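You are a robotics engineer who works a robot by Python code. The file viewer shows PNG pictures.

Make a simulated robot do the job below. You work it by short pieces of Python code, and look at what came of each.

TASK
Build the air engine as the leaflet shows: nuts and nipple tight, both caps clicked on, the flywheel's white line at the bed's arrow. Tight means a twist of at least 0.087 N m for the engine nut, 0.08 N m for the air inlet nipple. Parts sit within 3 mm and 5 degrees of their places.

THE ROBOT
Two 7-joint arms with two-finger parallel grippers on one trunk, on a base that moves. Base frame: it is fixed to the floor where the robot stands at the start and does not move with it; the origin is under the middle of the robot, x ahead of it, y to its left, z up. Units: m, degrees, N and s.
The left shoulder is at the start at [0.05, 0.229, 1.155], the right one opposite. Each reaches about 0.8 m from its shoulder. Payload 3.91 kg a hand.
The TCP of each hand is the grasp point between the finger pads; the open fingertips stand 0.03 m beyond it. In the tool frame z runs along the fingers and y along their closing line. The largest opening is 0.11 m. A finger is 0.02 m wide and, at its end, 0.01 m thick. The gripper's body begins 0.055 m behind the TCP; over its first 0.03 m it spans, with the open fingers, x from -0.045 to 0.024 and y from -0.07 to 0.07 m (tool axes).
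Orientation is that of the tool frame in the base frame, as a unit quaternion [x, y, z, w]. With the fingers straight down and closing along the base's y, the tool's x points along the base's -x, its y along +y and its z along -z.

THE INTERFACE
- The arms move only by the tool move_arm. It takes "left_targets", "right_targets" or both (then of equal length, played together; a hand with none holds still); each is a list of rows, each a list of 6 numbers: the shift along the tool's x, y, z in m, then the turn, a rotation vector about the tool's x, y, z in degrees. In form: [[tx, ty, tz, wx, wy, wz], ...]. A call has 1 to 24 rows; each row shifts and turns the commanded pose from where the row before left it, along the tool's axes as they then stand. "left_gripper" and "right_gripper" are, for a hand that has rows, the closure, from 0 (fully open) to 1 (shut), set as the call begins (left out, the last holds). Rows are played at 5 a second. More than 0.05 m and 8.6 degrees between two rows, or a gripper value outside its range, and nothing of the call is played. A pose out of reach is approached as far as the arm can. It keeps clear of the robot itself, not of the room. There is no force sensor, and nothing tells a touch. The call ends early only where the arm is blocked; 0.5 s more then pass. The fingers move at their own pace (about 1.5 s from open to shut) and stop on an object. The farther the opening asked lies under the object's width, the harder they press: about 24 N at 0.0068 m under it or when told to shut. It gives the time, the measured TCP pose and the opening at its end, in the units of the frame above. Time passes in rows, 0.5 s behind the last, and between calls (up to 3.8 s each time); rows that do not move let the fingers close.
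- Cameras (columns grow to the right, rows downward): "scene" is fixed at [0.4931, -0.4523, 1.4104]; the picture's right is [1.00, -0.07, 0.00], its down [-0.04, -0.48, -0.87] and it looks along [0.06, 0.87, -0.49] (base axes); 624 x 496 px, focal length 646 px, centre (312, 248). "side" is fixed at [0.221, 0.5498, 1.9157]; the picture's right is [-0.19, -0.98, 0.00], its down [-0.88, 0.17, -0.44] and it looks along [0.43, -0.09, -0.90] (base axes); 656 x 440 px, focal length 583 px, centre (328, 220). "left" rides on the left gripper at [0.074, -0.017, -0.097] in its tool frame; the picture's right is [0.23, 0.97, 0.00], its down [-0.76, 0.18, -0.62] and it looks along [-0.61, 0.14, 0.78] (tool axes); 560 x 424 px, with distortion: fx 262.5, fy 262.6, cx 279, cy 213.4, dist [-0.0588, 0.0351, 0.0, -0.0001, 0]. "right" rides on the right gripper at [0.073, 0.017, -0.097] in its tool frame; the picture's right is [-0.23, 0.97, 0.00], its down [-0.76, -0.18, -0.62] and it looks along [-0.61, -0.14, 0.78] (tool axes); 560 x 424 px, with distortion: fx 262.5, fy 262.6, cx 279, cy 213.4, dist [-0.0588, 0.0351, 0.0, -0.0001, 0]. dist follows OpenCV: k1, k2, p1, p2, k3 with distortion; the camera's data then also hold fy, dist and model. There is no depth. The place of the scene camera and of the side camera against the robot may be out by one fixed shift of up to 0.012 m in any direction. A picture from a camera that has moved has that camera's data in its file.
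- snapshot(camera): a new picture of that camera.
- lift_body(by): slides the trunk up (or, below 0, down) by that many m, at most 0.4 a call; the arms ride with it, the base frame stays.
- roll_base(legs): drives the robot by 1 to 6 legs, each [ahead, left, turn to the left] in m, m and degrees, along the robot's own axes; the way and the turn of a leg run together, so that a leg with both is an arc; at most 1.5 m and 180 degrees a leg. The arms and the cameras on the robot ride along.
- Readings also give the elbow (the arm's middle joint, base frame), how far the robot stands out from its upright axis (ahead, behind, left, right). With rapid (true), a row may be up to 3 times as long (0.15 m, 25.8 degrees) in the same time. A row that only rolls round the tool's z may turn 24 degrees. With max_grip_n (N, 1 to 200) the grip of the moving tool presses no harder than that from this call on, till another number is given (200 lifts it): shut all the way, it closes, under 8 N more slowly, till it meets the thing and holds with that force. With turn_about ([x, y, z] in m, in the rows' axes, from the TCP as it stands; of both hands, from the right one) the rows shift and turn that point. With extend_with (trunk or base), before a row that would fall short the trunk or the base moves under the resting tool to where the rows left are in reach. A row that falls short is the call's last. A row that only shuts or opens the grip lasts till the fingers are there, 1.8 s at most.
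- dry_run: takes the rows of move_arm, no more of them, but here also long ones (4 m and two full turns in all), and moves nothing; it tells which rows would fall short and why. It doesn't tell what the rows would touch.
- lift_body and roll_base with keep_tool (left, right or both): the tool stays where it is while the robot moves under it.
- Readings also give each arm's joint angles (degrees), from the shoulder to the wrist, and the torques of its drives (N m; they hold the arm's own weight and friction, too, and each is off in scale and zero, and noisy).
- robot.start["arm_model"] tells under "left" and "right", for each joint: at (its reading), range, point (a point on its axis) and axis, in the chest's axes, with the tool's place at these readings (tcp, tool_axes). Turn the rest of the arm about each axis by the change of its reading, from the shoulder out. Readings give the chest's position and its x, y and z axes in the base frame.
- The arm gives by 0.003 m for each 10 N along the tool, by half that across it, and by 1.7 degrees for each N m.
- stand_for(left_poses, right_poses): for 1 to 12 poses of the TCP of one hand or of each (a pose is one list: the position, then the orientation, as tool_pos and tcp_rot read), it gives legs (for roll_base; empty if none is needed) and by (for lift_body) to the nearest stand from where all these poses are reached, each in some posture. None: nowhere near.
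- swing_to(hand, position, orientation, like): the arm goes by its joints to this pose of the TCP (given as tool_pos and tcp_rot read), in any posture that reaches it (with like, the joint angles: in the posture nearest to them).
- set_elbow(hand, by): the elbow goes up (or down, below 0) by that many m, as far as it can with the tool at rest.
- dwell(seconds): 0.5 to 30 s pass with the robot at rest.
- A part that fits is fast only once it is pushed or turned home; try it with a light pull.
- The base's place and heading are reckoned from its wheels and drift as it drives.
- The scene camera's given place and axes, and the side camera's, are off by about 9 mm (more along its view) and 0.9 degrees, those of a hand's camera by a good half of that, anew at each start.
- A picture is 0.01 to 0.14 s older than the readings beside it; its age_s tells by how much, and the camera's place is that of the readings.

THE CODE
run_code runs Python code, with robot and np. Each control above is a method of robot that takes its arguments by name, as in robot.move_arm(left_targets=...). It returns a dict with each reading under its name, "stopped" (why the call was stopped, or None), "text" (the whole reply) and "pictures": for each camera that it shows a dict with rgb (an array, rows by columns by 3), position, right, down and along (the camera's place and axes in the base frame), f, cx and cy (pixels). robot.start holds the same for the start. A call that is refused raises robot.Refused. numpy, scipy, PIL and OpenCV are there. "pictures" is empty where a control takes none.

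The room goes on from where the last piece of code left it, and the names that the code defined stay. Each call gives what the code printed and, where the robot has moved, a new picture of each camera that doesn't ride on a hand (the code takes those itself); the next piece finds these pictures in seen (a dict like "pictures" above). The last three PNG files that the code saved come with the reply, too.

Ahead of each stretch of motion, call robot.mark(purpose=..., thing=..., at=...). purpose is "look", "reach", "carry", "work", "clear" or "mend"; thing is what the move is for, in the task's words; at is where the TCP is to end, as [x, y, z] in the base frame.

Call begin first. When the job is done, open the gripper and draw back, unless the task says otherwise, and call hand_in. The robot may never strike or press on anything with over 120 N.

Request:
begin()

```text
The code runs in /workdir/runs/start0.
clock: 0.0
left_tool_pos: [0.3363, 0.2461, 1.1628]
left_tcp_rot: [-0.001, 1.0, 0.0, 0.0]
left_width: 0.1102
left_joint angles: [-20.5, 127.3, 47.2, 118.2, 130.3, -90.3, 50.3]
left_joint torques: [7.04, 5.29, 4.22, -3.57, 0.0, 0.04, 0.01]
left_elbow: [0.1319, 0.4666, 1.3371]
right_tool_pos: [0.3501, -0.0445, 1.1917]
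right_tcp_rot: [0.0, 1.0, 0.0, 0.0]
right_width: 0.1098
right_joint angles: [109.7, 20.4, -69.5, 101.2, -64.8, 111.7, -90.9]
right_joint torques: [11.62, 0.66, 6.05, -1.81, 0.12, -0.16, 0.01]
right_elbow: [0.3259, -0.3209, 1.2609]
trunk travel left (down, up): [-0.375, 0.128]
robot x, y, heading: [-0.0033, -0.0007, -0.0]
stands out: [0.402, 0.295, 0.539, 0.382]
chest position: [0.0004, 0.0001, 1.1542]
chest axes: [[1.0, 0.0, 0.0], [0.0, 1.0, 0.0], [0.0, 0.0, 1.0]]
at 0 s; pictures: scene, side
```

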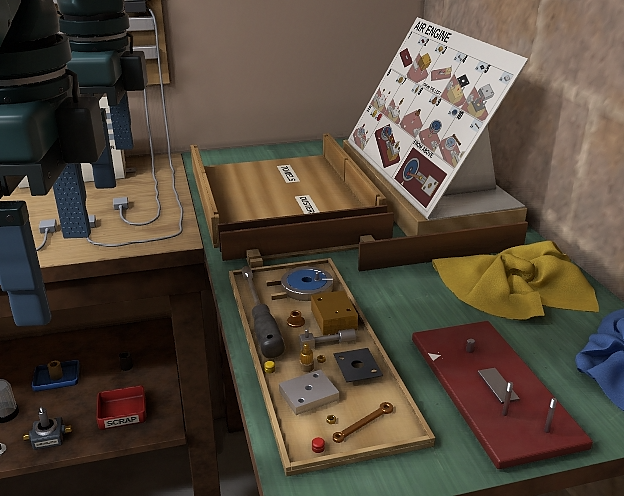

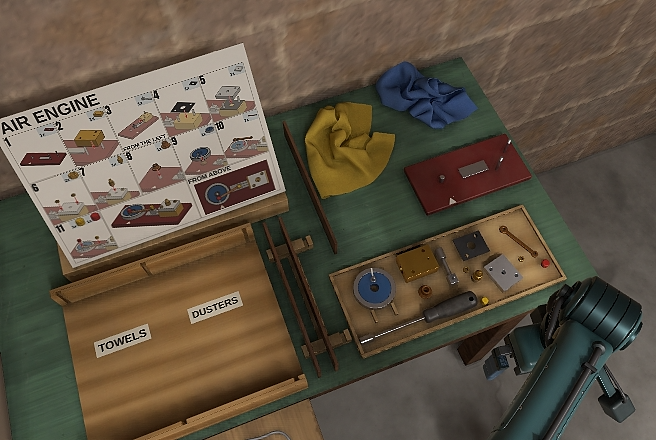

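```python
import numpy as np, cv2, os
from PIL import Image
print(robot.start.keys())
for k,v in robot.start.items():
    if k not in ('pictures',): print(k, v)
P0=robot.start['pictures']
for k,p in P0.items():
    print(k,{a:b for a,b in p.items() if a!='rgb'})
def crop(p,box,s,name):
    rgb=p['rgb'] if isinstance(p,dict) else p
    im=Image.fromarray(rgb).crop(box)
    im=im.resize((int(im.width*s),int(im.height*s)),Image.LANCZOS); im.save(name)
crop(P0['side'],(0,30,300,280),4.5,'a.png')
crop(P0['scene'],(330,0,540,230),5,'b.png')
crop(P0['scene'],(210,240,610,490),3.5,'c.png')
```

```text
dict_keys(['stopped', 'text', 'clock', 'left_tool_pos', 'left_tcp_rot', 'left_width', 'left_joint angles', 'left_joint torques', 'left_elbow', 'right_tool_pos', 'right_tcp_rot', 'right_width', 'right_joint angles', 'right_joint torques', 'right_elbow', 'trunk travel left (down, up)', 'robot x, y, heading', 'stands out', 'chest position', 'chest axes', 'pictures', 'arm_model'])
stopped None
text clock: 0.0
left_tool_pos: [0.3363, 0.2461, 1.1628]
left_tcp_rot: [-0.001, 1.0, 0.0, 0.0]
left_width: 0.1102
left_joint angles: [-20.5, 127.3, 47.2, 118.2, 130.3, -90.3, 50.3]
left_joint torques: [7.04, 5.29, 4.22, -3.57, 0.0, 0.04, 0.01]
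left_elbow: [0.1319, 0.4666, 1.3371]
right_tool_pos: [0.3501, -0.0445, 1.1917]
right_tcp_rot: [0.0, 1.0, 0.0, 0.0]
right_width: 0.1098
right_joint angles: [109.7, 20.4, -69.5, 101.2, -64.8, 111.7, -90.9]
right_joint torques: [11.62, 0.66, 6.05, -1.81, 0.12, -0.16, 0.01]
right_elbow: [0.3259, -0.3209, 1.2609]
trunk travel left (down, up): [-0.375, 0.128]
robot x, y, heading: [-0.0033, -0.0007, -0.0]
stands out: [0.402, 0.295, 0.539, 0.382]
chest position: [0.0004, 0.0001, 1.1542]
chest axes: [[1.0, 0.0, 0.0], [0.0, 1.0, 0.0], [0.0, 0.0, 1.0]]
clock 0.0
left_tool_pos [0.3363, 0.2461, 1.1628]
left_tcp_rot [-0.001, 1.0, 0.0, 0.0]
left_width 0.1102
left_joint angles [-20.5, 127.3, 47.2, 118.2, 130.3, -90.3, 50.3]
left_joint torques [7.04, 5.29, 4.22, -3.57, 0.0, 0.04, 0.01]
left_elbow [0.1319, 0.4666, 1.3371]
right_tool_pos [0.3501, -0.0445, 1.1917]
right_tcp_rot [0.0, 1.0, 0.0, 0.0]
right_width 0.1098
right_joint angles [109.7, 20.4, -69.5, 101.2, -64.8, 111.7, -90.9]
right_joint torques [11.62, 0.66, 6.05, -1.81, 0.12, -0.16, 0.01]
right_elbow [0.3259, -0.3209, 1.2609]
trunk travel left (down, up) [-0.375, 0.128]
robot x, y, heading [-0.0033, -0.0007, -0.0]
stands out [0.402, 0.295, 0.539, 0.382]
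chest position [0.0004, 0.0001, 1.1542]
chest axes [[1.0, 0.0, 0.0], [0.0, 1.0, 0.0], [0.0, 0.0, 1.0]]
arm_model {'left': {'at': [-20.46, 127.26, 47.25, 118.23, 130.25, -90.26, 50.28], 'range': [[-66.0, 170.0], [-23.0, 147.0], [-147.0, 147.0], [2.0, 144.0], [-164.0, 164.0], [-115.0, 115.0], [-172.0, 172.0]], 'point': [[0.05, 0.1646, 0.0], [0.05, 0.229, 0.0], [0.0697, 0.303, 0.0527], [0.1324, 0.4668, 0.182], [0.2056, 0.4029, 0.1954], [0.3362, 0.2462, 0.1965], [0.3362, 0.2462, 0.1415]], 'axis': [[0.0, -1.0, 0.0], [0.9369, 0.0, -0.3496], [-0.2116, -0.7959, -0.5672], [0.4991, 0.411, -0.7629], [-0.6403, 0.7681, -0.0051], [-0.7682, -0.6403, -0.0004], [-0.0007, 0.0002, 1.0]], 'slides': [False, False, False, False, False, False, False], 'tcp': [0.3363, 0.2462, 0.0065], 'tool_axes': [[-1.0, -0.0015, -0.0007], [-0.0015, 1.0, -0.0002], [0.0007, -0.0002, -1.0]]}, 'right': {'at': [109.75, 20.44, -69.47, 101.17, -64.77, 111.73, -90.87], 'range': [[-66.0, 170.0], [-23.0, 147.0], [-147.0, 147.0], [2.0, 144.0], [-164.0, 164.0], [-115.0, 115.0], [-172.0, 172.0]], 'point': [[0.05, -0.1646, 0.0], [0.05, -0.229, 0.0], [0.132, -0.2615, 0.0294], [0.3272, -0.3197, 0.107], [0.3466, -0.234, 0.1505], [0.3497, -0.0446, 0.2262], [0.3497, -0.0446, 0.1712]], 'axis': [[0.0, -1.0, 0.0], [0.3379, 0.0, -0.9412], [0.8819, -0.3493, 0.3166], [-0.4317, -0.3287, 0.84], [0.0148, 0.9285, 0.3709], [-0.9999, 0.016, -0.0001], [0.0001, 0.0008, -1.0]], 'slides': [False, False, False, False, False, False, False], 'tcp': [0.3497, -0.0445, 0.0362], 'tool_axes': [[-1.0, 0.0009, -0.0001], [0.0009, 1.0, 0.0008], [0.0001, 0.0008, -1.0]]}}
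scene {'position': array([ 0.4931, -0.4523,  1.4104]), 'right': array([ 0.9972, -0.0743,  0.    ]), 'down': array([-0.036 , -0.484 , -0.8743]), 'along': array([ 0.0649,  0.8719, -0.4853]), 'f': 645.9, 'cx': 312.0, 'cy': 248.0, 'age_s': 0.052}
right {'position': array([ 0.2767, -0.0278,  1.2889]), 'right': array([0.2285, 0.9735, 0.0015]), 'down': array([ 0.7613, -0.1797,  0.6231]), 'along': array([ 0.6068, -0.1413, -0.7822]), 'f': 262.5, 'cx': 279.0, 'cy': 213.4, 'fy': 262.6, 'dist': array([-0.0588,  0.0351,  0.    , -0.0001,  0.    ]), 'model': 'radial', 'age_s': 0.031}
left {'position': array([0.2626, 0.2287, 1.2571]), 'right': array([-0.2287,  0.9735,  0.0014]), 'down': array([0.7616, 0.1781, 0.6231]), 'along': array([ 0.6063,  0.1436, -0.7822]), 'f': 262.5, 'cx': 279.0, 'cy': 213.4, 'fy': 262.6, 'dist': array([-0.0588,  0.0351,  0.    , -0.0001,  0.    ]), 'model': 'radial', 'age_s': 0.029}
side {'position': array([0.221 , 0.5498, 1.9157]), 'right': array([-0.1942, -0.981 ,  0.    ]), 'down': array([-0.8819,  0.1746, -0.4379]), 'along': array([ 0.4295, -0.085 , -0.899 ]), 'f': 582.6, 'cx': 328.0, 'cy': 220.0, 'age_s': 0.047}
at 0 s; pictures: a.png, b.png, c.png
```

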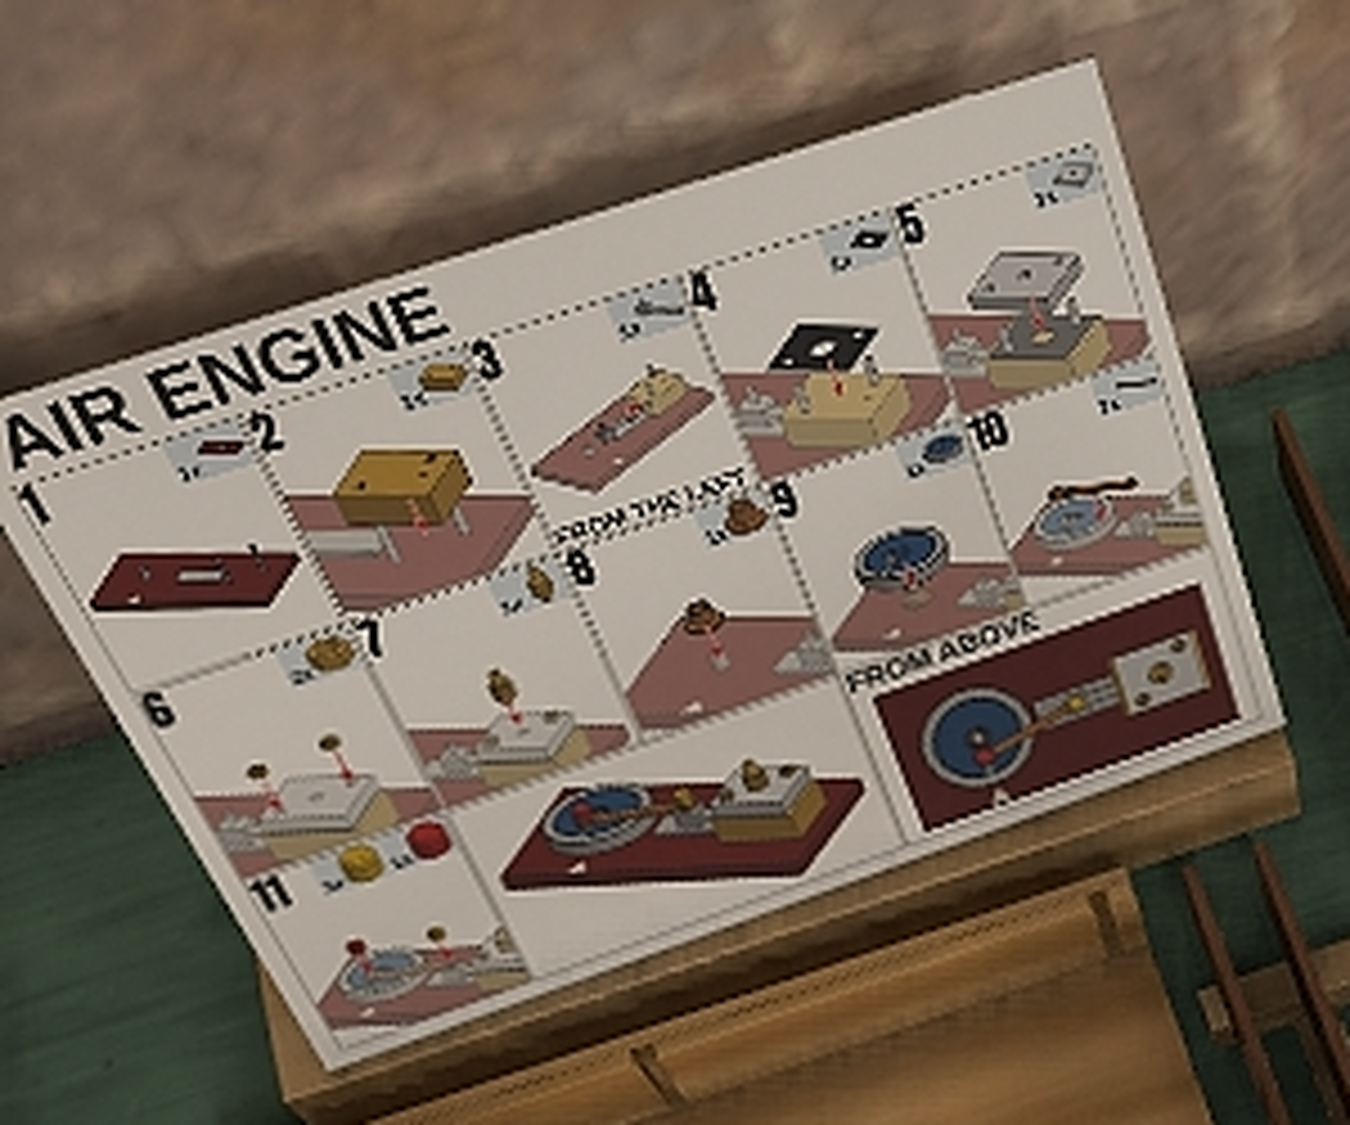

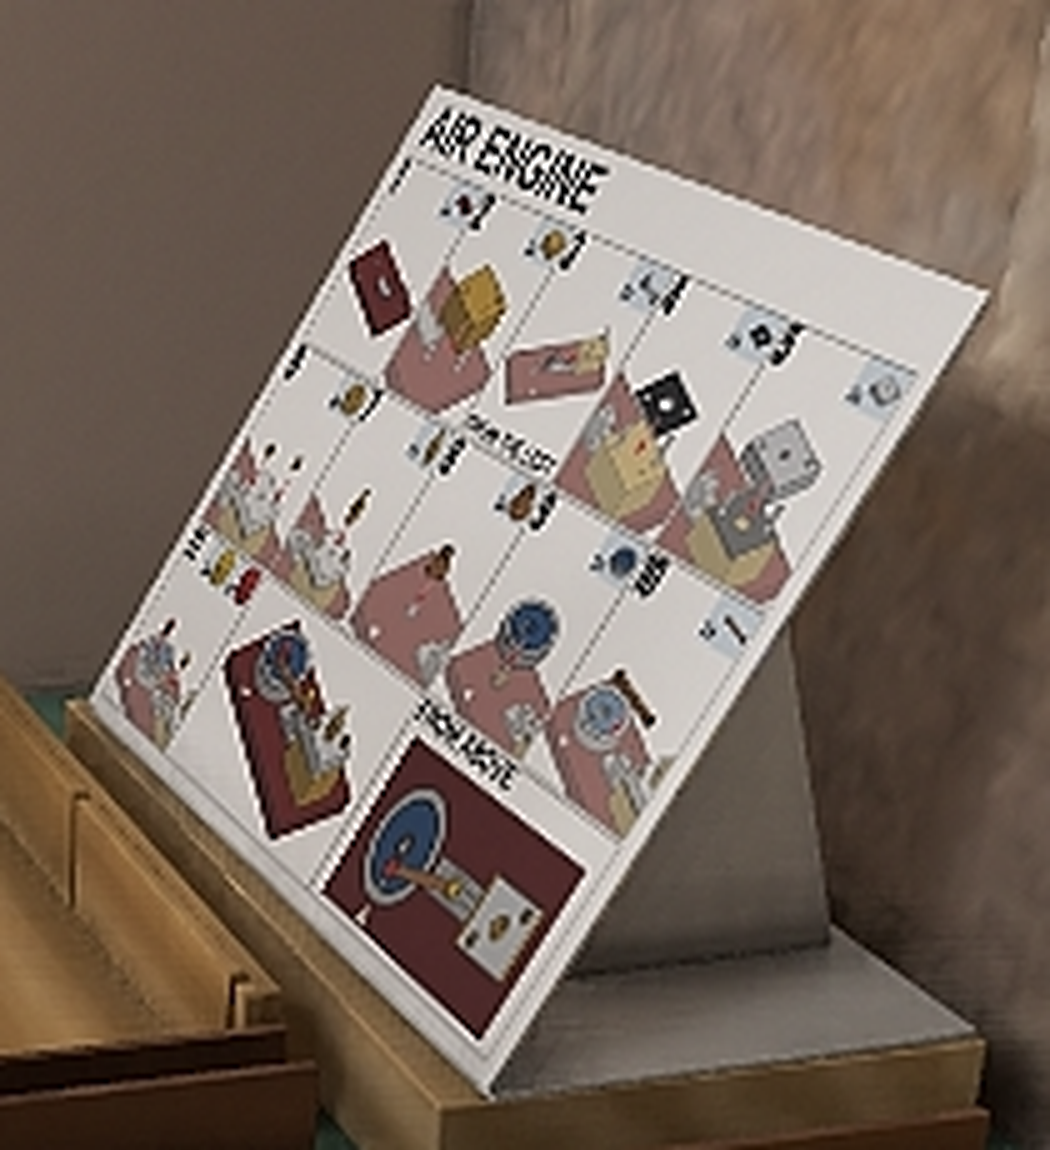

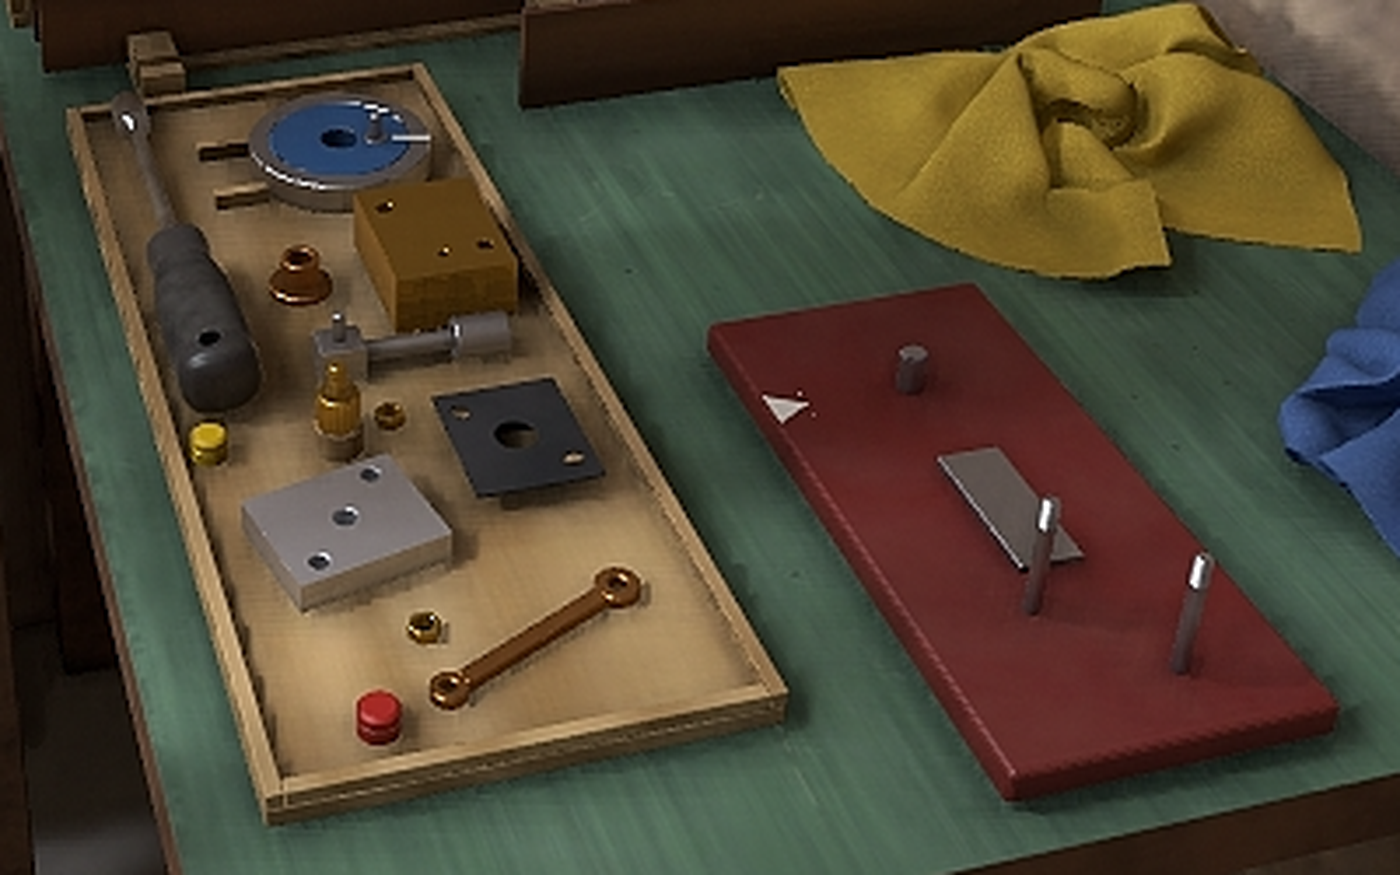

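```python
crop(P0['side'],(320,120,590,370),5,'a.png')
crop(P0['left'],(0,0,560,424),2.2,'b.png')
crop(P0['right'],(0,0,560,424),2.2,'c.png')
```

```text
at 0 s; pictures: a.png, b.png, c.png
```

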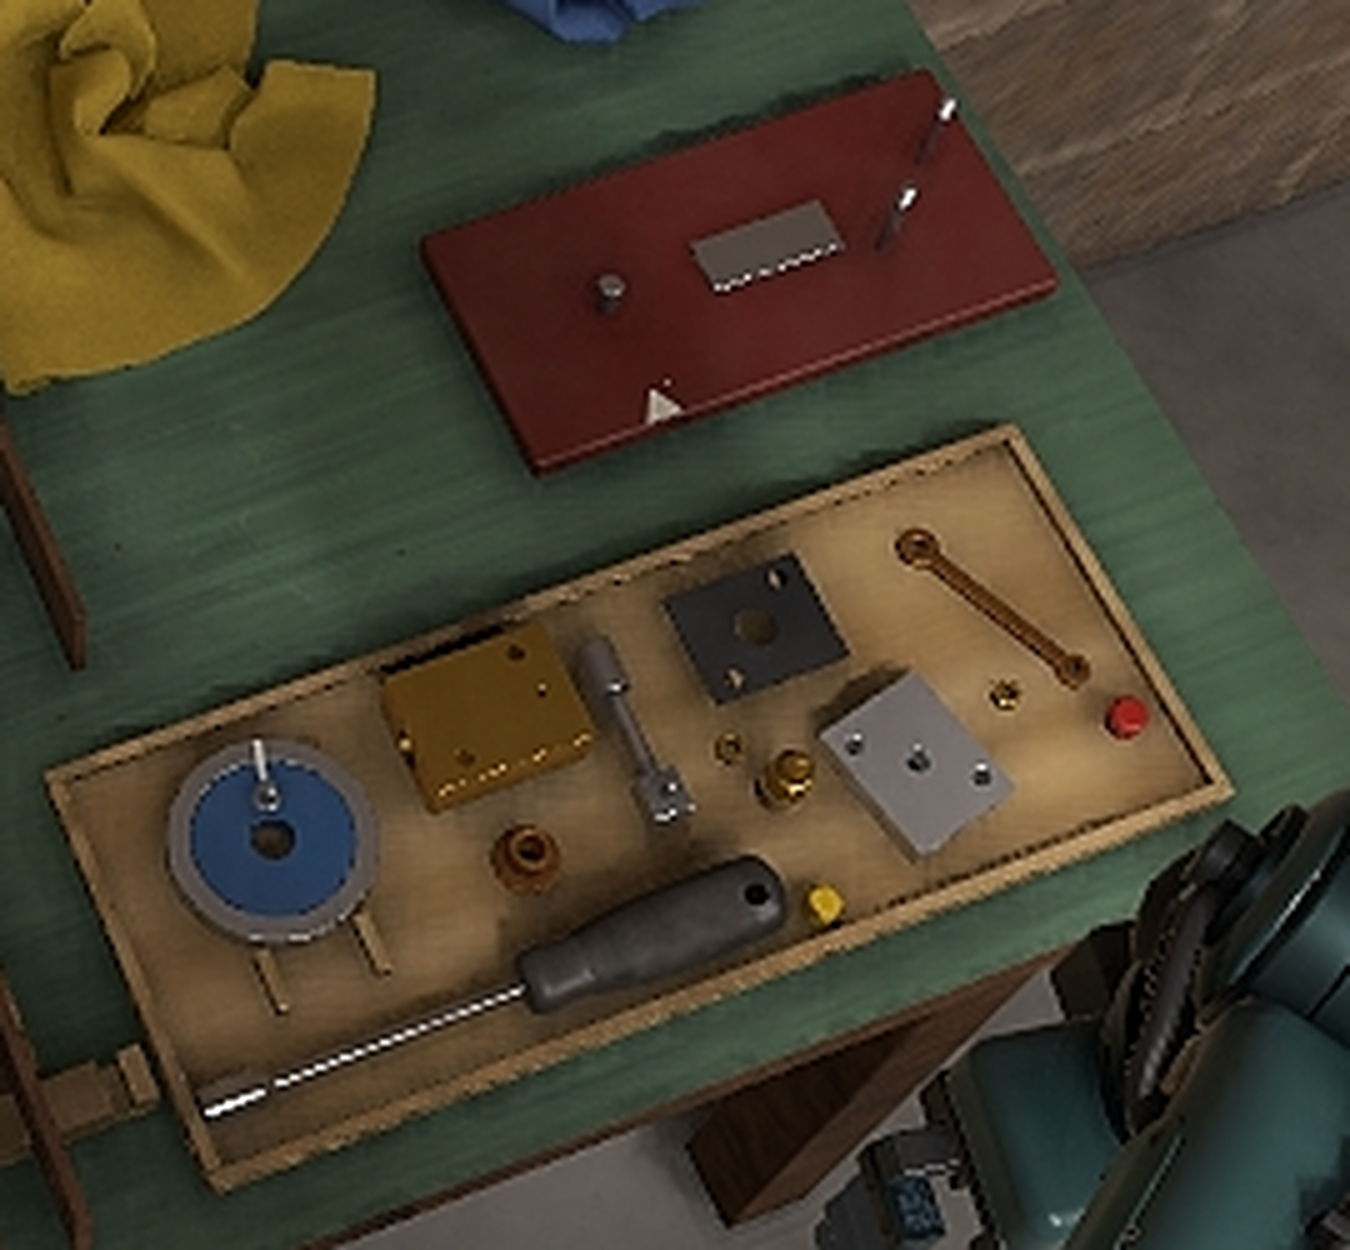

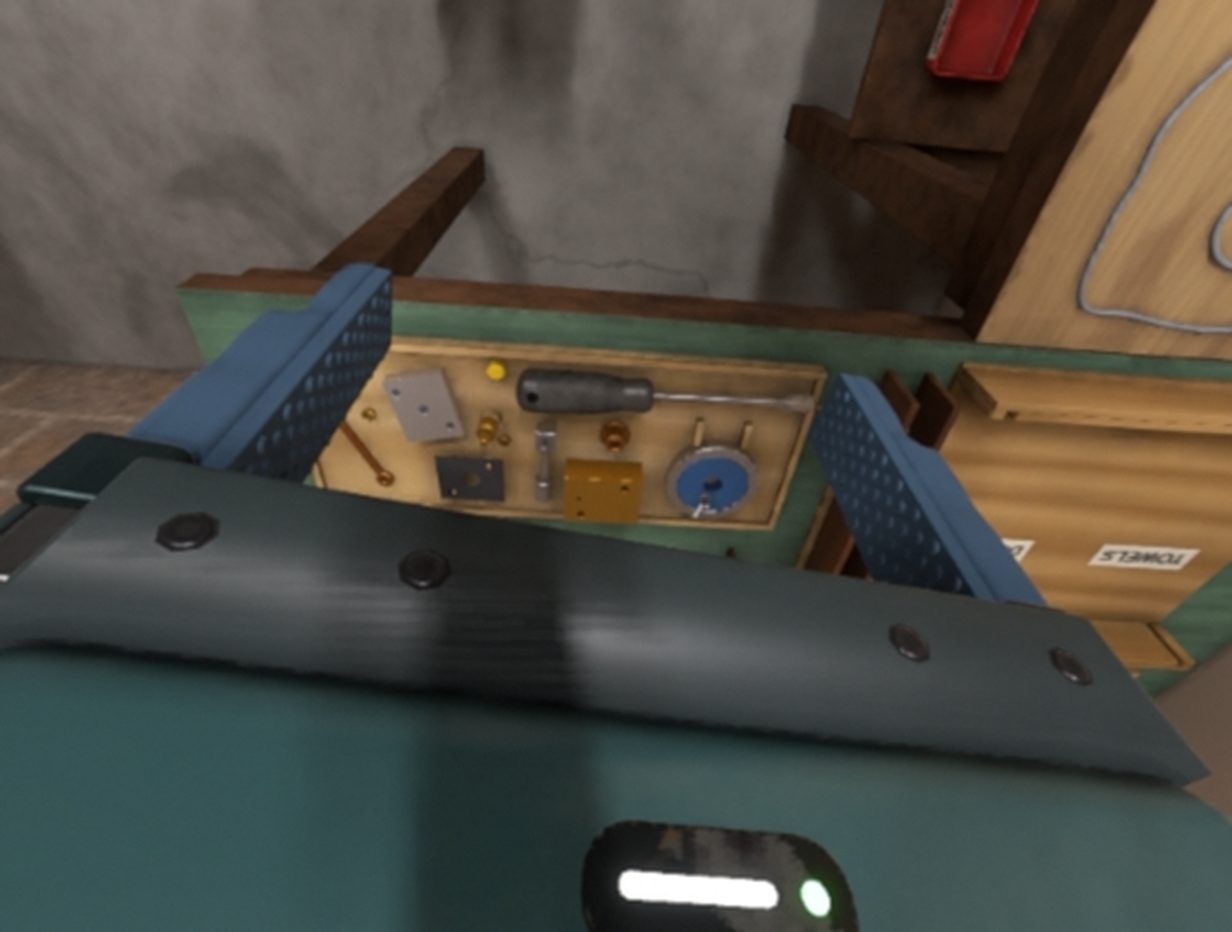

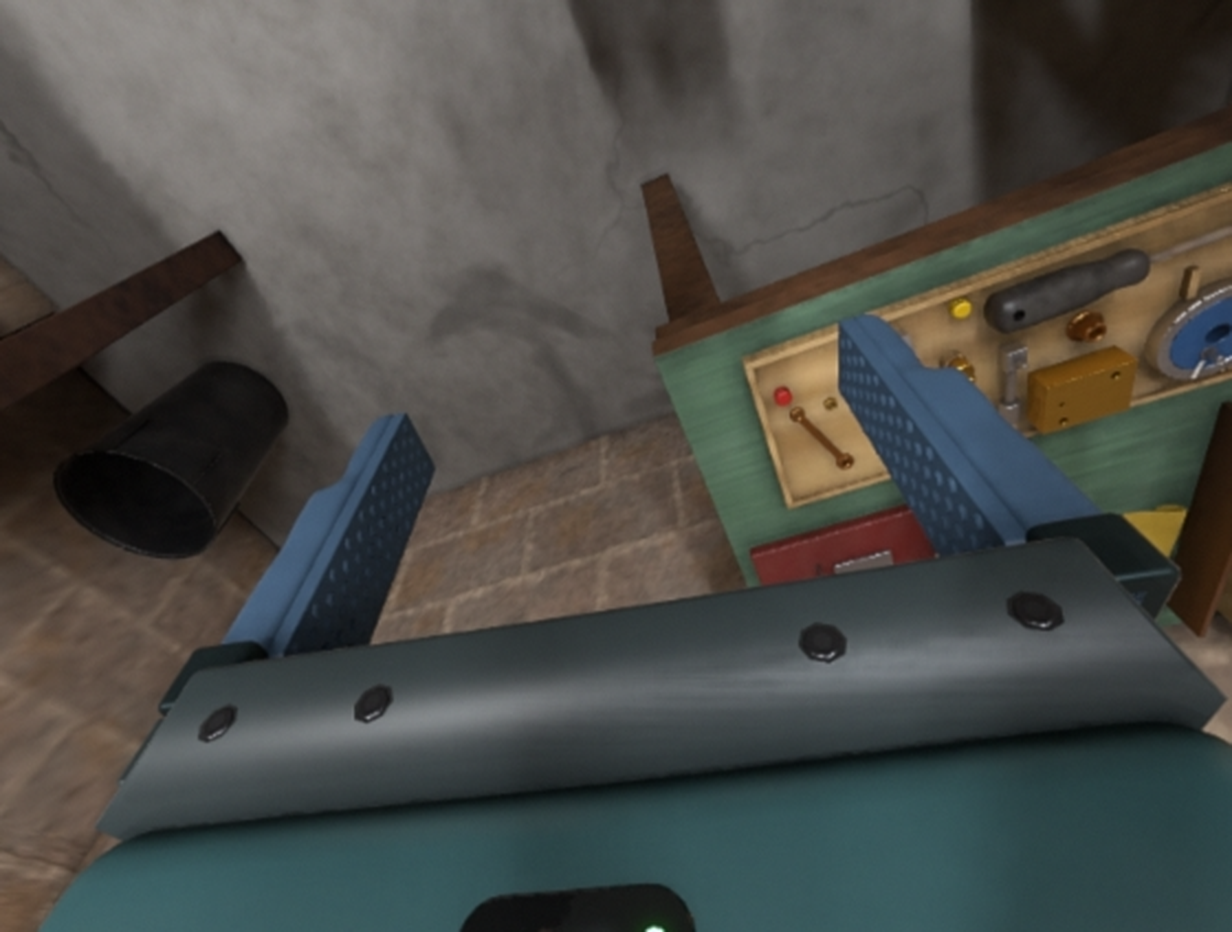

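```python
from scipy.spatial.transform import Rotation as Rot
from scipy.optimize import least_squares
np.set_printoptions(precision=4,suppress=True,linewidth=160)
def camR(p): return np.array([p['right'],p['down'],p['along']]).T
def undist(p,uv):
    uv=np.array(uv,float).reshape(-1,1,2)
    K=np.array([[p['f'],0,p['cx']],[0,p.get('fy',p['f']),p['cy']],[0,0,1]])
    d=p.get('dist',np.zeros(5))
    return cv2.undistortPointsIter(uv,K,np.array(d,float),None,None,(cv2.TERM_CRITERIA_COUNT|cv2.TERM_CRITERIA_EPS,50,1e-9)).reshape(-1,2)
def ray(p,uv):
    n=undist(p,uv)[0]; d=camR(p)@np.array([n[0],n[1],1]); return np.array(p['position']),d/np.linalg.norm(d)
def proj(p,X):
    X=np.array(X,float); s=X.shape; X=X.reshape(-1,3)
    c=np.linalg.solve(camR(p),(X-p['position']).T).T
    x=c[:,0]/c[:,2]; y=c[:,1]/c[:,2]
    k1,k2,p1,p2,k3=p.get('dist',np.zeros(5))
    r2=x*x+y*y; g=1+k1*r2+k2*r2*r2+k3*r2**3
    xd=x*g+2*p1*x*y+p2*(r2+2*x*x); yd=y*g+p1*(r2+2*y*y)+2*p2*x*y
    return np.stack([p['f']*xd+p['cx'],p.get('fy',p['f'])*yd+p['cy']],-1).reshape(s[:-1]+(2,))
def tri(obs):
    A=np.zeros((3,3));b=np.zeros(3)
    for p,uv in obs:
        o,d=ray(p,uv);M=np.eye(3)-np.outer(d,d);A+=M;b+=M@o
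    X=np.linalg.solve(A,b)
    return X,[np.round(proj(p,X)-uv,1) for p,uv in obs]
def onz(p,uv,z):
    o,d=ray(p,uv); return o+d*(z-o[2])/d[2]
sc=lambda x,y:(210+(x+.5)/3.5-.5,240+(y+.5)/3.5-.5)
sd=lambda x,y:(320+(x+.5)/5-.5,120+(y+.5)/5-.5)
pts={'axle top':(sc(912,354),sd(611,288)),'stud1 top':(sc(1050,500),sd(909,192)),'stud2 top':(sc(1204,558),sd(950,105)),
'red':(sc(379,708),sd(1129,715)),'yel':(sc(208,436),sd(825,903)),'cover c':(sc(344,516),sd(918,760)),'gasket':(sc(516,434),sd(756,628)),
'fly':(sc(338,137),sd(271,840)),'bush':(sc(300,257),sd(533,849)),'rodA':(sc(618,582),sd(917,547)),'rodB':(sc(450,686),sd(1072,667)),
'nut1':(sc(424,622),sd(1005,694)),'nut2':(sc(389,411),sd(730,746)),'bed c1':(sc(1012,775),sd(1057,283)),'bed c2':(sc(708,328),sd(535,465)),'bed c3':(sc(975,284),sd(420,243)),
'blk h1':(sc(385,207),sd(465,757)),'blk h2':(sc(485,244),sd(516,652))}
for k,(a,b) in pts.items(): print(k,*tri([(P0['scene'],a),(P0['side'],b)]))
# leaflet
s4=lambda x,y:((x+.5)/4.5-.5,30+(y+.5)/4.5-.5)
s5=lambda x,y:(330+(x+.5)/5-.5,(y+.5)/5-.5)
for a,b in [(s5(988,292),s4(1093,58)),(s5(490,1095),s4(1285,722)),(s5(90,700),s4(332,1070))]: print(*tri([(P0['scene'],a),(P0['side'],b)]))
def rect(p,src,name,W=1800,H=1260):
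    M=cv2.getPerspectiveTransform(np.float32(src),np.float32([[0,0],[W,0],[W,H],[0,H]]))
    im=cv2.warpPerspective(p['rgb'],M,(W,H),flags=cv2.INTER_LANCZOS4); Image.fromarray(im).save(name)
rect(P0['side'],[s4(-50,410),s4(1093,58),s4(1285,722),s4(332,1070)],'a.png')
rect(P0['scene'],[s5(436,85),s5(988,292),s5(490,1095),s5(90,700)],'b.png')
```

```text
axle top [0.7533 0.21   0.8963] [array([ 2.7, -1.3]), array([0.3, 1.9])]
stud1 top [0.7585 0.0914 0.9267] [array([ 1.9, -0.9]), array([0.2, 1.2])]
stud2 top [0.7962 0.0614 0.9262] [array([ 1.1, -0.5]), array([0.1, 0.6])]
red [0.5418 0.0627 0.8814] [array([ 3.5, -1.2]), array([0.9, 2. ])]
yel [0.4916 0.1994 0.8819] [array([ 3.8, -1.3]), array([1.2, 2.6])]
cover c [0.5377 0.1489 0.8851] [array([ 4. , -1.4]), array([1. , 2.5])]
gasket [0.6031 0.1919 0.8822] [array([ 3.4, -1.3]), array([0.8, 2.3])]
fly [0.5528 0.3956 0.8866] [array([ 3.6, -1.3]), array([1., 3.])]
bush [0.5306 0.3015 0.8884] [array([ 3.5, -1.2]), array([1. , 2.7])]
rodA [0.627  0.1177 0.8771] [array([ 2.9, -1.1]), array([0.6, 1.8])]
rodB [0.566  0.0751 0.8768] [array([ 3.7, -1.4]), array([0.9, 2.2])]
nut1 [0.5604 0.1042 0.8767] [array([ 3.5, -1.3]), array([0.9, 2.1])]
nut2 [0.5592 0.2144 0.8776] [array([ 3.8, -1.4]), array([1. , 2.6])]
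bed c1 [0.7306 0.0235 0.8787] [array([ 2.3, -1. ]), array([0.3, 1.3])]
bed c2 [0.6886 0.2561 0.8784] [array([ 3.6, -1.6]), array([0.6, 2.6])]
bed c3 [0.7996 0.2755 0.8787] [array([ 1.9, -0.9]), array([0.2, 1.4])]
blk h1 [0.5667 0.3194 0.8992] [array([ 3.6, -1.4]), array([0.9, 2.8])]
blk h2 [0.6041 0.2898 0.8993] [array([ 3.6, -1.4]), array([0.8, 2.7])]
[0.9121 0.556  1.181 ] [array([ 2.5, -2. ]), array([0.1, 2.9])]
[0.7703 0.525  0.9189] [array([ 3.2, -1.6]), array([0.6, 3.1])]
[0.6834 0.9291 0.9211] [array([ 3.1, -1.6]), array([0.9, 4.2])]
at 0 s; pictures: a.png, b.png
```

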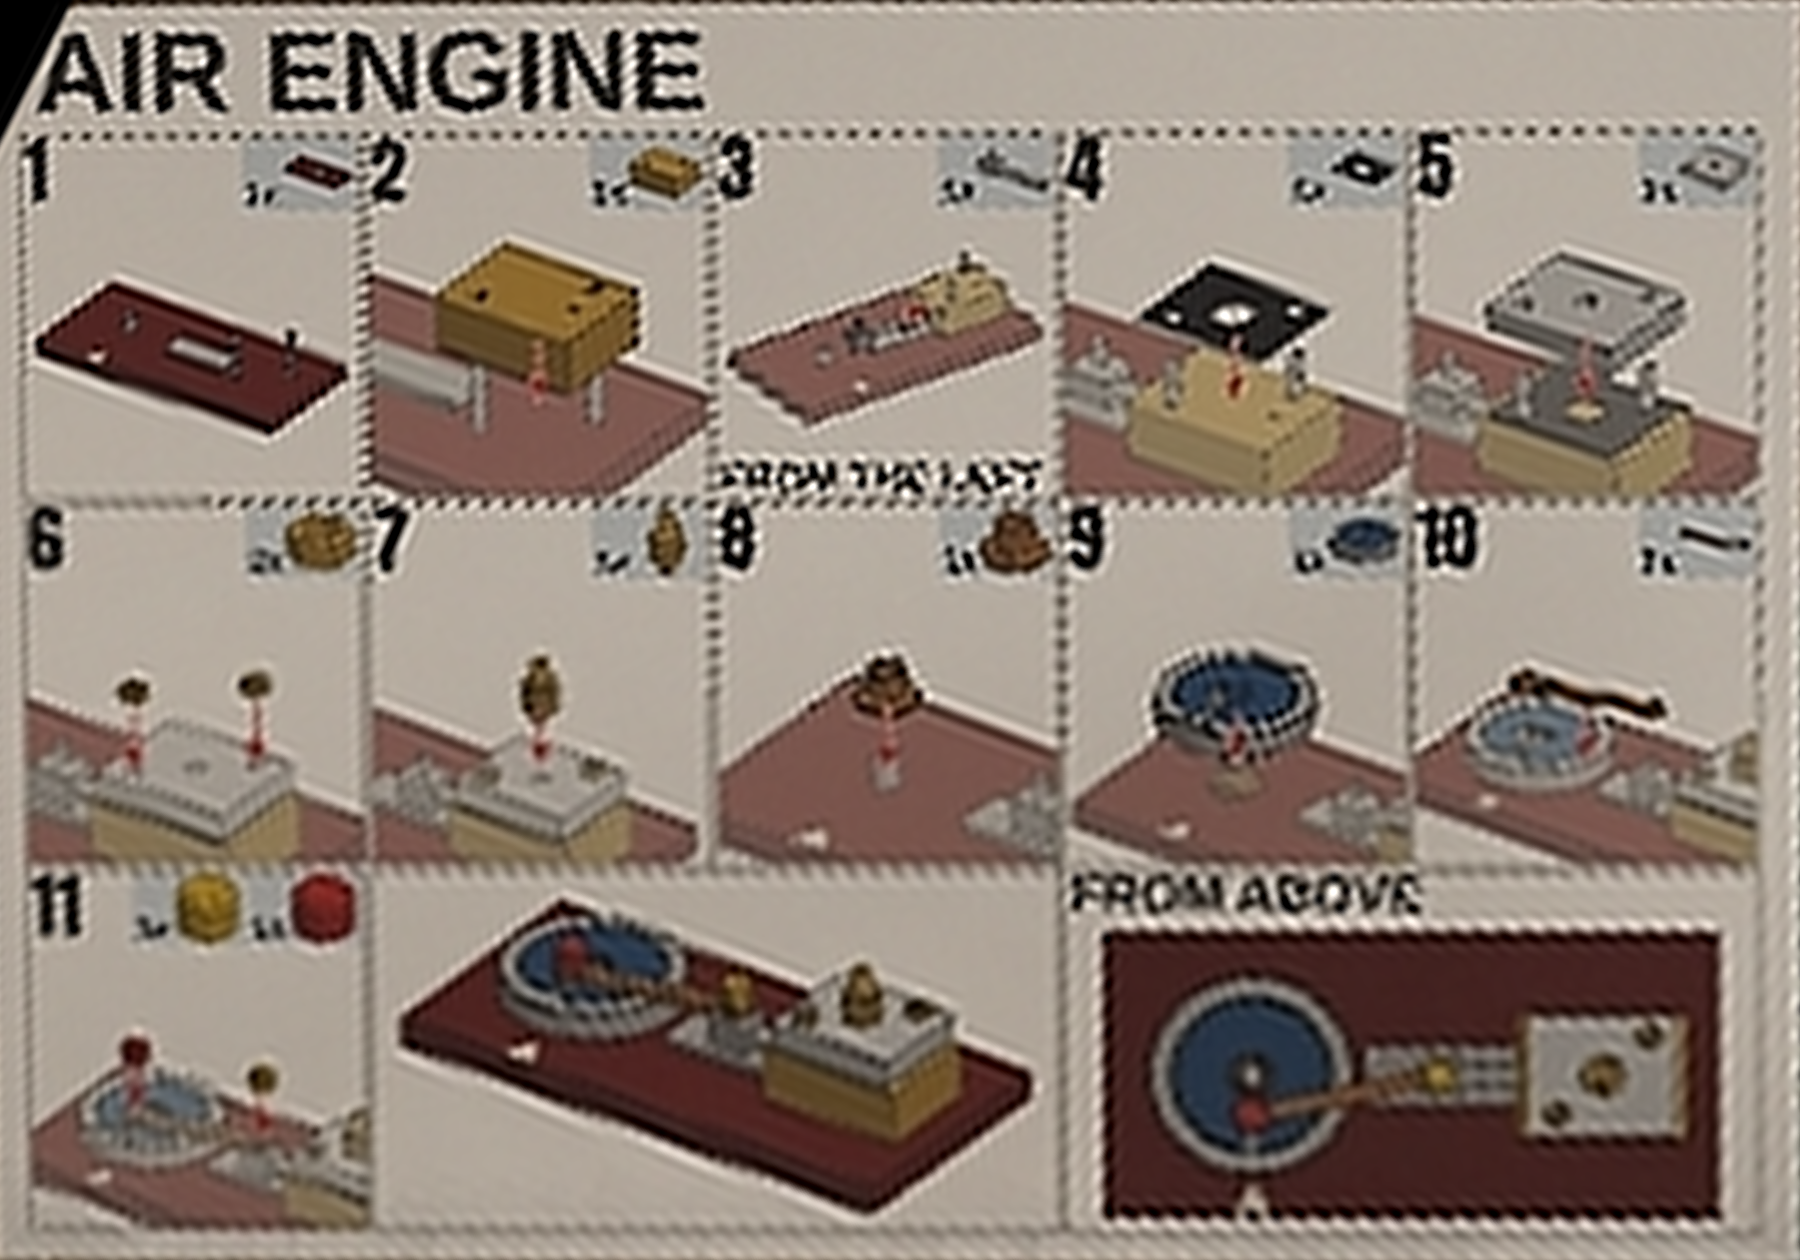

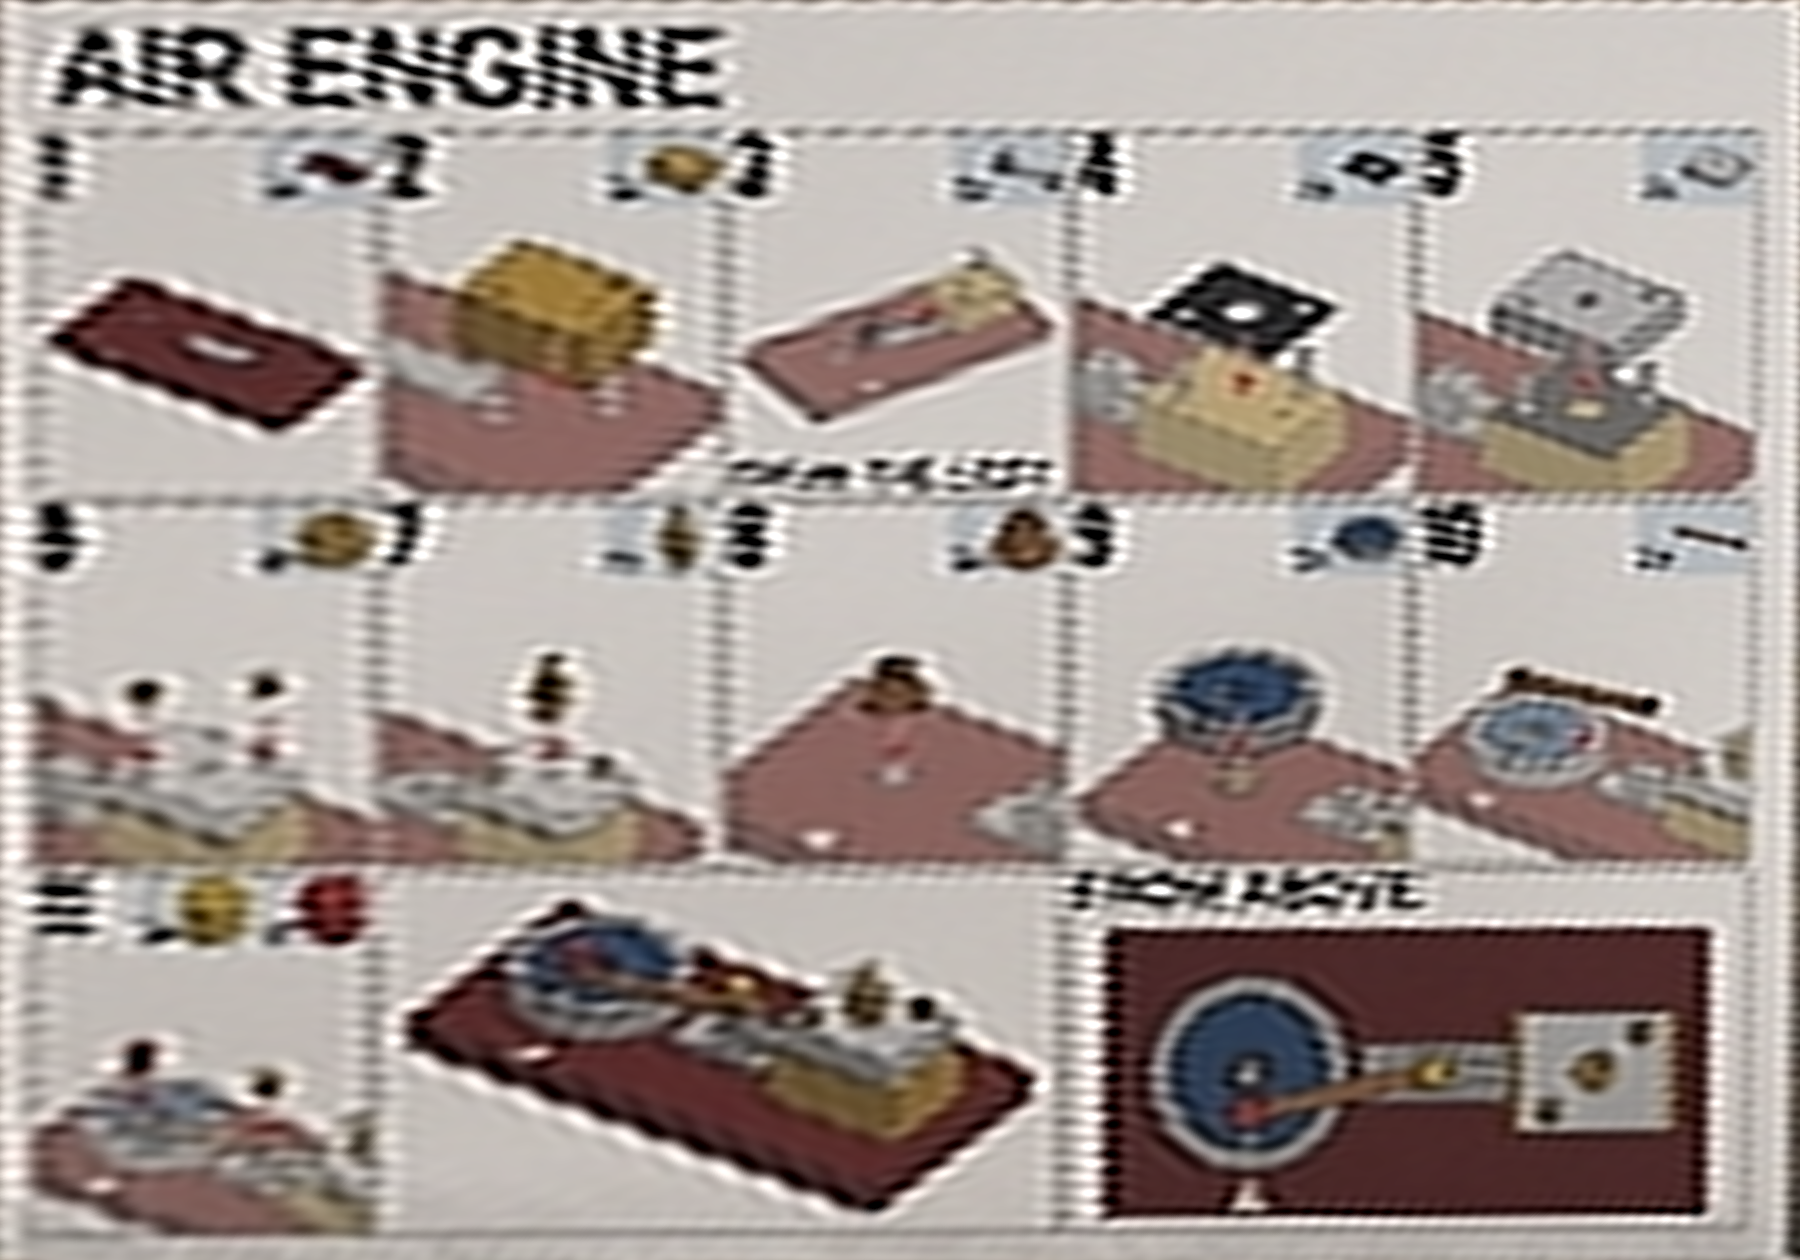

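```python
h=lambda x,y:((x+.5)/2.2-.5,(y+.5)/2.2-.5)
print('leg foot',onz(P0['left'],h(455,148),0),onz(P0['left'],h(485,150),0),onz(P0['right'],h(642,183),0),onz(P0['right'],h(668,175),0))
print('leg2 foot',onz(P0['left'],h(790,105),0),onz(P0['left'],h(785,140),0))
print('table corner',tri([(P0['left'],h(180,289)),(P0['right'],h(655,355))]))
print('table edge',onz(P0['left'],h(975,338),0.865),'bench',onz(P0['left'],h(1155,0),0.865))
print('bin',onz(P0['right'],h(250,380),0),'leg r',onz(P0['right'],h(230,245),0))
def Rdown(yaw):
    # yaw=0: tool x along -x, y along +y
    return Rot.from_euler('z',yaw,degrees=True).as_matrix()@np.diag([-1.,1,-1])
def q_of(R): return list(Rot.from_matrix(R).as_quat())
poses=[[0.80,0.06,0.96]+q_of(Rdown(10)),[0.80,0.06,0.96]+q_of(Rdown(100)),[0.80,0.06,0.96]+q_of(Rdown(-80)),[0.753,0.21,0.91]+q_of(Rdown(10)),[0.49,0.2,0.90]+q_of(Rdown(0)),[0.55,0.4,0.90]+q_of(Rdown(0)),[0.54,0.06,0.9]+q_of(Rdown(0))]
print(robot.stand_for(left_poses=poses))
print(robot.stand_for(right_poses=poses))
AM=robot.start['arm_model']
def fk(side,q):
    m=AM[side]; T=np.eye(4); pts=[]
    for i in range(7):
        a=np.array(m['axis'][i]);a/=np.linalg.norm(a);p=np.array(m['point'][i])
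        R=Rot.from_rotvec(a*np.radians(q[i]-m['at'][i])).as_matrix()
        Ti=np.eye(4);Ti[:3,:3]=R;Ti[:3,3]=p-R@p
        pts.append(T[:3,:3]@p+T[:3,3]);T=T@Ti
    return T[:3,:3]@np.array(m['tcp'])+T[:3,3],T[:3,:3]@np.array(m['tool_axes']).T,np.array(pts)
print(fk('left',[0,0,0,0,0,0,0]))
print(fk('right',[0,0,0,0,0,0,0]))
```

```text
leg foot [ 0.5262 -0.0269  0.    ] [0.5168 0.0306 0.    ] [ 0.5527 -0.0322  0.    ] [0.5498 0.0228 0.    ]
leg2 foot [0.309  0.5802 0.    ] [0.3658 0.5945 0.    ]
table corner (array([ 0.4929, -0.0456,  0.8541]), [array([-0.1,  5.4]), array([-1.1, -4.7])])
table edge [0.3823 0.5343 0.865 ] bench [0.1918 0.5066 0.865 ]
bin [ 0.7718 -1.1072  0.    ] leg r [ 0.4611 -0.9432  0.    ]
{'stopped': None, 'text': 'legs: [[0.225, -0.075, 0.0], [0.0, 0.0, -15.0]]\nby: 0.1', 'legs': [[0.225, -0.075, 0.0], [0.0, 0.0, -15.0]], 'by': 0.1, 'pictures': {}}
{'stopped': None, 'text': 'legs: [[0.225, 0.225, 0.0], [0.0, 0.0, 15.0]]\nby: 0.1', 'legs': [[0.225, 0.225, 0.0], [0.0, 0.0, 15.0]], 'by': 0.1, 'pictures': {}}
(array([ 0.0499,  0.2289, -0.8   ]), array([[-1.    ,  0.    , -0.0001],
       [ 0.    ,  1.    , -0.0001],
       [ 0.0001, -0.0001, -1.    ]]), array([[ 0.05  ,  0.1646,  0.    ],
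       [ 0.05  ,  0.229 ,  0.    ],
       [ 0.05  ,  0.229 , -0.093 ],
       [ 0.07  ,  0.229 , -0.3099],
       [ 0.05  ,  0.2289, -0.406 ],
       [ 0.05  ,  0.2289, -0.61  ],
       [ 0.05  ,  0.2289, -0.665 ]]))
(array([ 0.0501, -0.229 , -0.8   ]), array([[-1.    ,  0.0002,  0.    ],
       [ 0.0002,  1.    ,  0.    ],
       [-0.    ,  0.    , -1.    ]]), array([[ 0.05  , -0.1646,  0.    ],
       [ 0.05  , -0.229 ,  0.    ],
       [ 0.05  , -0.229 , -0.093 ],
       [ 0.07  , -0.2291, -0.31  ],
       [ 0.0501, -0.2291, -0.406 ],
       [ 0.0501, -0.229 , -0.61  ],
       [ 0.0501, -0.229 , -0.665 ]]))
at 0 s; pictures: scene, side
```

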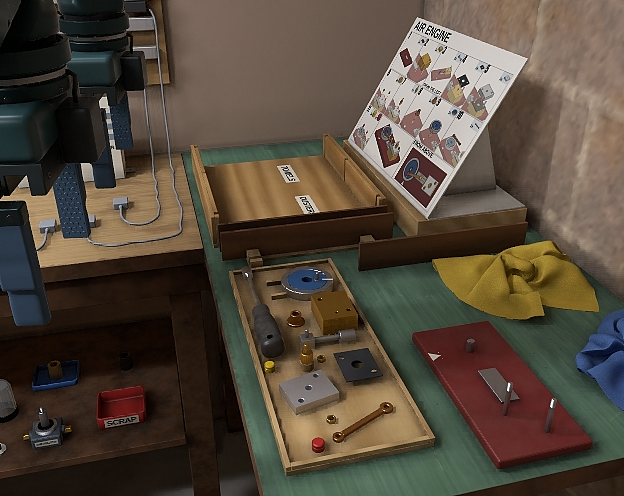

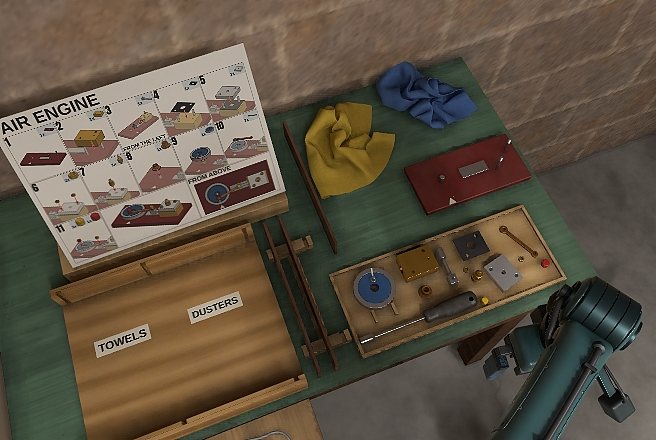

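```python
for c in ('left','right'):
    for z in (0.05,0.3):
        print(c,z,[np.round(onz(P0[c],(u,0),z)[:2],3).tolist() for u in range(0,561,56)])
RNG=np.array(AM['left']['range'])
def ik(side,pos,R,q0,w=1e-3):
    def f(q):
        p,Rr,_=fk(side,q)
        return np.r_[(p-pos)*1000,Rot.from_matrix(Rr@R.T).as_rotvec()*300,(q-q0)*w]
    s=least_squares(f,np.clip(q0,RNG[:,0]+3,RNG[:,1]-3),bounds=(RNG[:,0]+2,RNG[:,1]-2))
    return s.x,np.linalg.norm(s.fun[:6])
def test(bx,by,hd,cz,ps):
    Rb=Rot.from_euler('z',hd,degrees=True).as_matrix(); q=np.array(AM['left']['at'])
    for p,yaw in ps:
        q,e=ik('left',Rb.T@(np.array(p)-[bx,by,cz]),Rb.T@Rdown(yaw),q,w=1e-2)
        print(p,yaw,np.round(q),round(e,2),np.round(Rb@fk('left',q)[2][3]+[bx,by,cz],2))
ps=[([0.585,0.305,0.92],10),([0.78,0.076,1.0],10),([0.796,0.06,0.95],10),([0.753,0.21,0.92],10),([0.553,0.395,0.905],10),([0.49,0.2,0.9],10),([0.54,0.06,0.9],10)]
test(0.19,-0.07,-25,1.25,ps);print()
test(0.2,-0.075,-15,1.25,ps)
```

```text
left 0.05 [[0.481, -0.736], [0.427, -0.554], [0.376, -0.363], [0.328, -0.167], [0.282, 0.03], [0.236, 0.228], [0.189, 0.425], [0.143, 0.623], [0.098, 0.82], [0.058, 1.014], [0.026, 1.202]]
left 0.3 [[0.436, -0.536], [0.393, -0.392], [0.353, -0.24], [0.315, -0.085], [0.278, 0.072], [0.242, 0.228], [0.204, 0.385], [0.168, 0.541], [0.132, 0.698], [0.101, 0.852], [0.075, 1.001]]
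right 0.05 [[0.036, -1.014], [0.07, -0.822], [0.111, -0.623], [0.156, -0.421], [0.204, -0.219], [0.252, -0.016], [0.299, 0.187], [0.347, 0.39], [0.396, 0.591], [0.448, 0.788], [0.504, 0.975]]
right 0.3 [[0.085, -0.815], [0.112, -0.662], [0.144, -0.503], [0.181, -0.342], [0.219, -0.18], [0.257, -0.019], [0.295, 0.143], [0.332, 0.305], [0.372, 0.466], [0.413, 0.623], [0.458, 0.773]]
[0.585, 0.305, 0.92] 10 [-64.  54.  49. 119.  68. -81.  35.] 0.0 [0.31 0.41 1.16]
[0.78, 0.076, 1.0] 10 [-64. 123.  42.  92. 105. -64.  60.] 0.0 [0.59 0.27 1.32]
[0.796, 0.06, 0.95] 10 [-64. 140.  22.  84. 124. -46.  52.] 0.01 [0.62 0.2  1.34]
[0.753, 0.21, 0.92] 10 [-53. 120.   5.  92. 115. -41.  41.] 0.0 [0.57 0.3  1.33]
[0.553, 0.395, 0.905] 10 [ -4. 119. -73. 109. 131. -15.   1.] 0.01 [0.46 0.37 1.38]
[0.49, 0.2, 0.9] 10 [ 19. 105. -77. 141.  47. -45.  92.] 0.01 [0.45 0.4  1.31]
[0.54, 0.06, 0.9] 10 [ 35.  73. -71. 135.  55. -78.  99.] 0.0 [0.52 0.35 1.16]

[0.585, 0.305, 0.92] 10 [-57.  73.  37. 117.  72. -75.  41.] 0.0 [0.33 0.44 1.19]
[0.78, 0.076, 1.0] 10 [-64. 144.  35.  84. 120. -56.  53.] 0.01 [0.58 0.24 1.35]
[0.796, 0.06, 0.95] 10 [-64. 145.  29.  87. 121. -46.  54.] 39.47 [0.58 0.23 1.35]
[0.753, 0.21, 0.92] 10 [-64. 134.  16.  86. 123. -41.  38.] 0.0 [0.56 0.29 1.33]
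[0.553, 0.395, 0.905] 10 [-64.  61.  47. 108.  72. -75.  21.] 0.0 [0.27 0.43 1.18]
[0.49, 0.2, 0.9] 10 [-44.  59.  14. 139.  50. -86.  59.] 0.0 [0.28 0.42 1.12]
[0.54, 0.06, 0.9] 10 [   1.   34.  -22.  131.   34. -113.   66.] 0.0 [0.37 0.29 0.99]
at 0 s; pictures: none, as the robot has not moved
```

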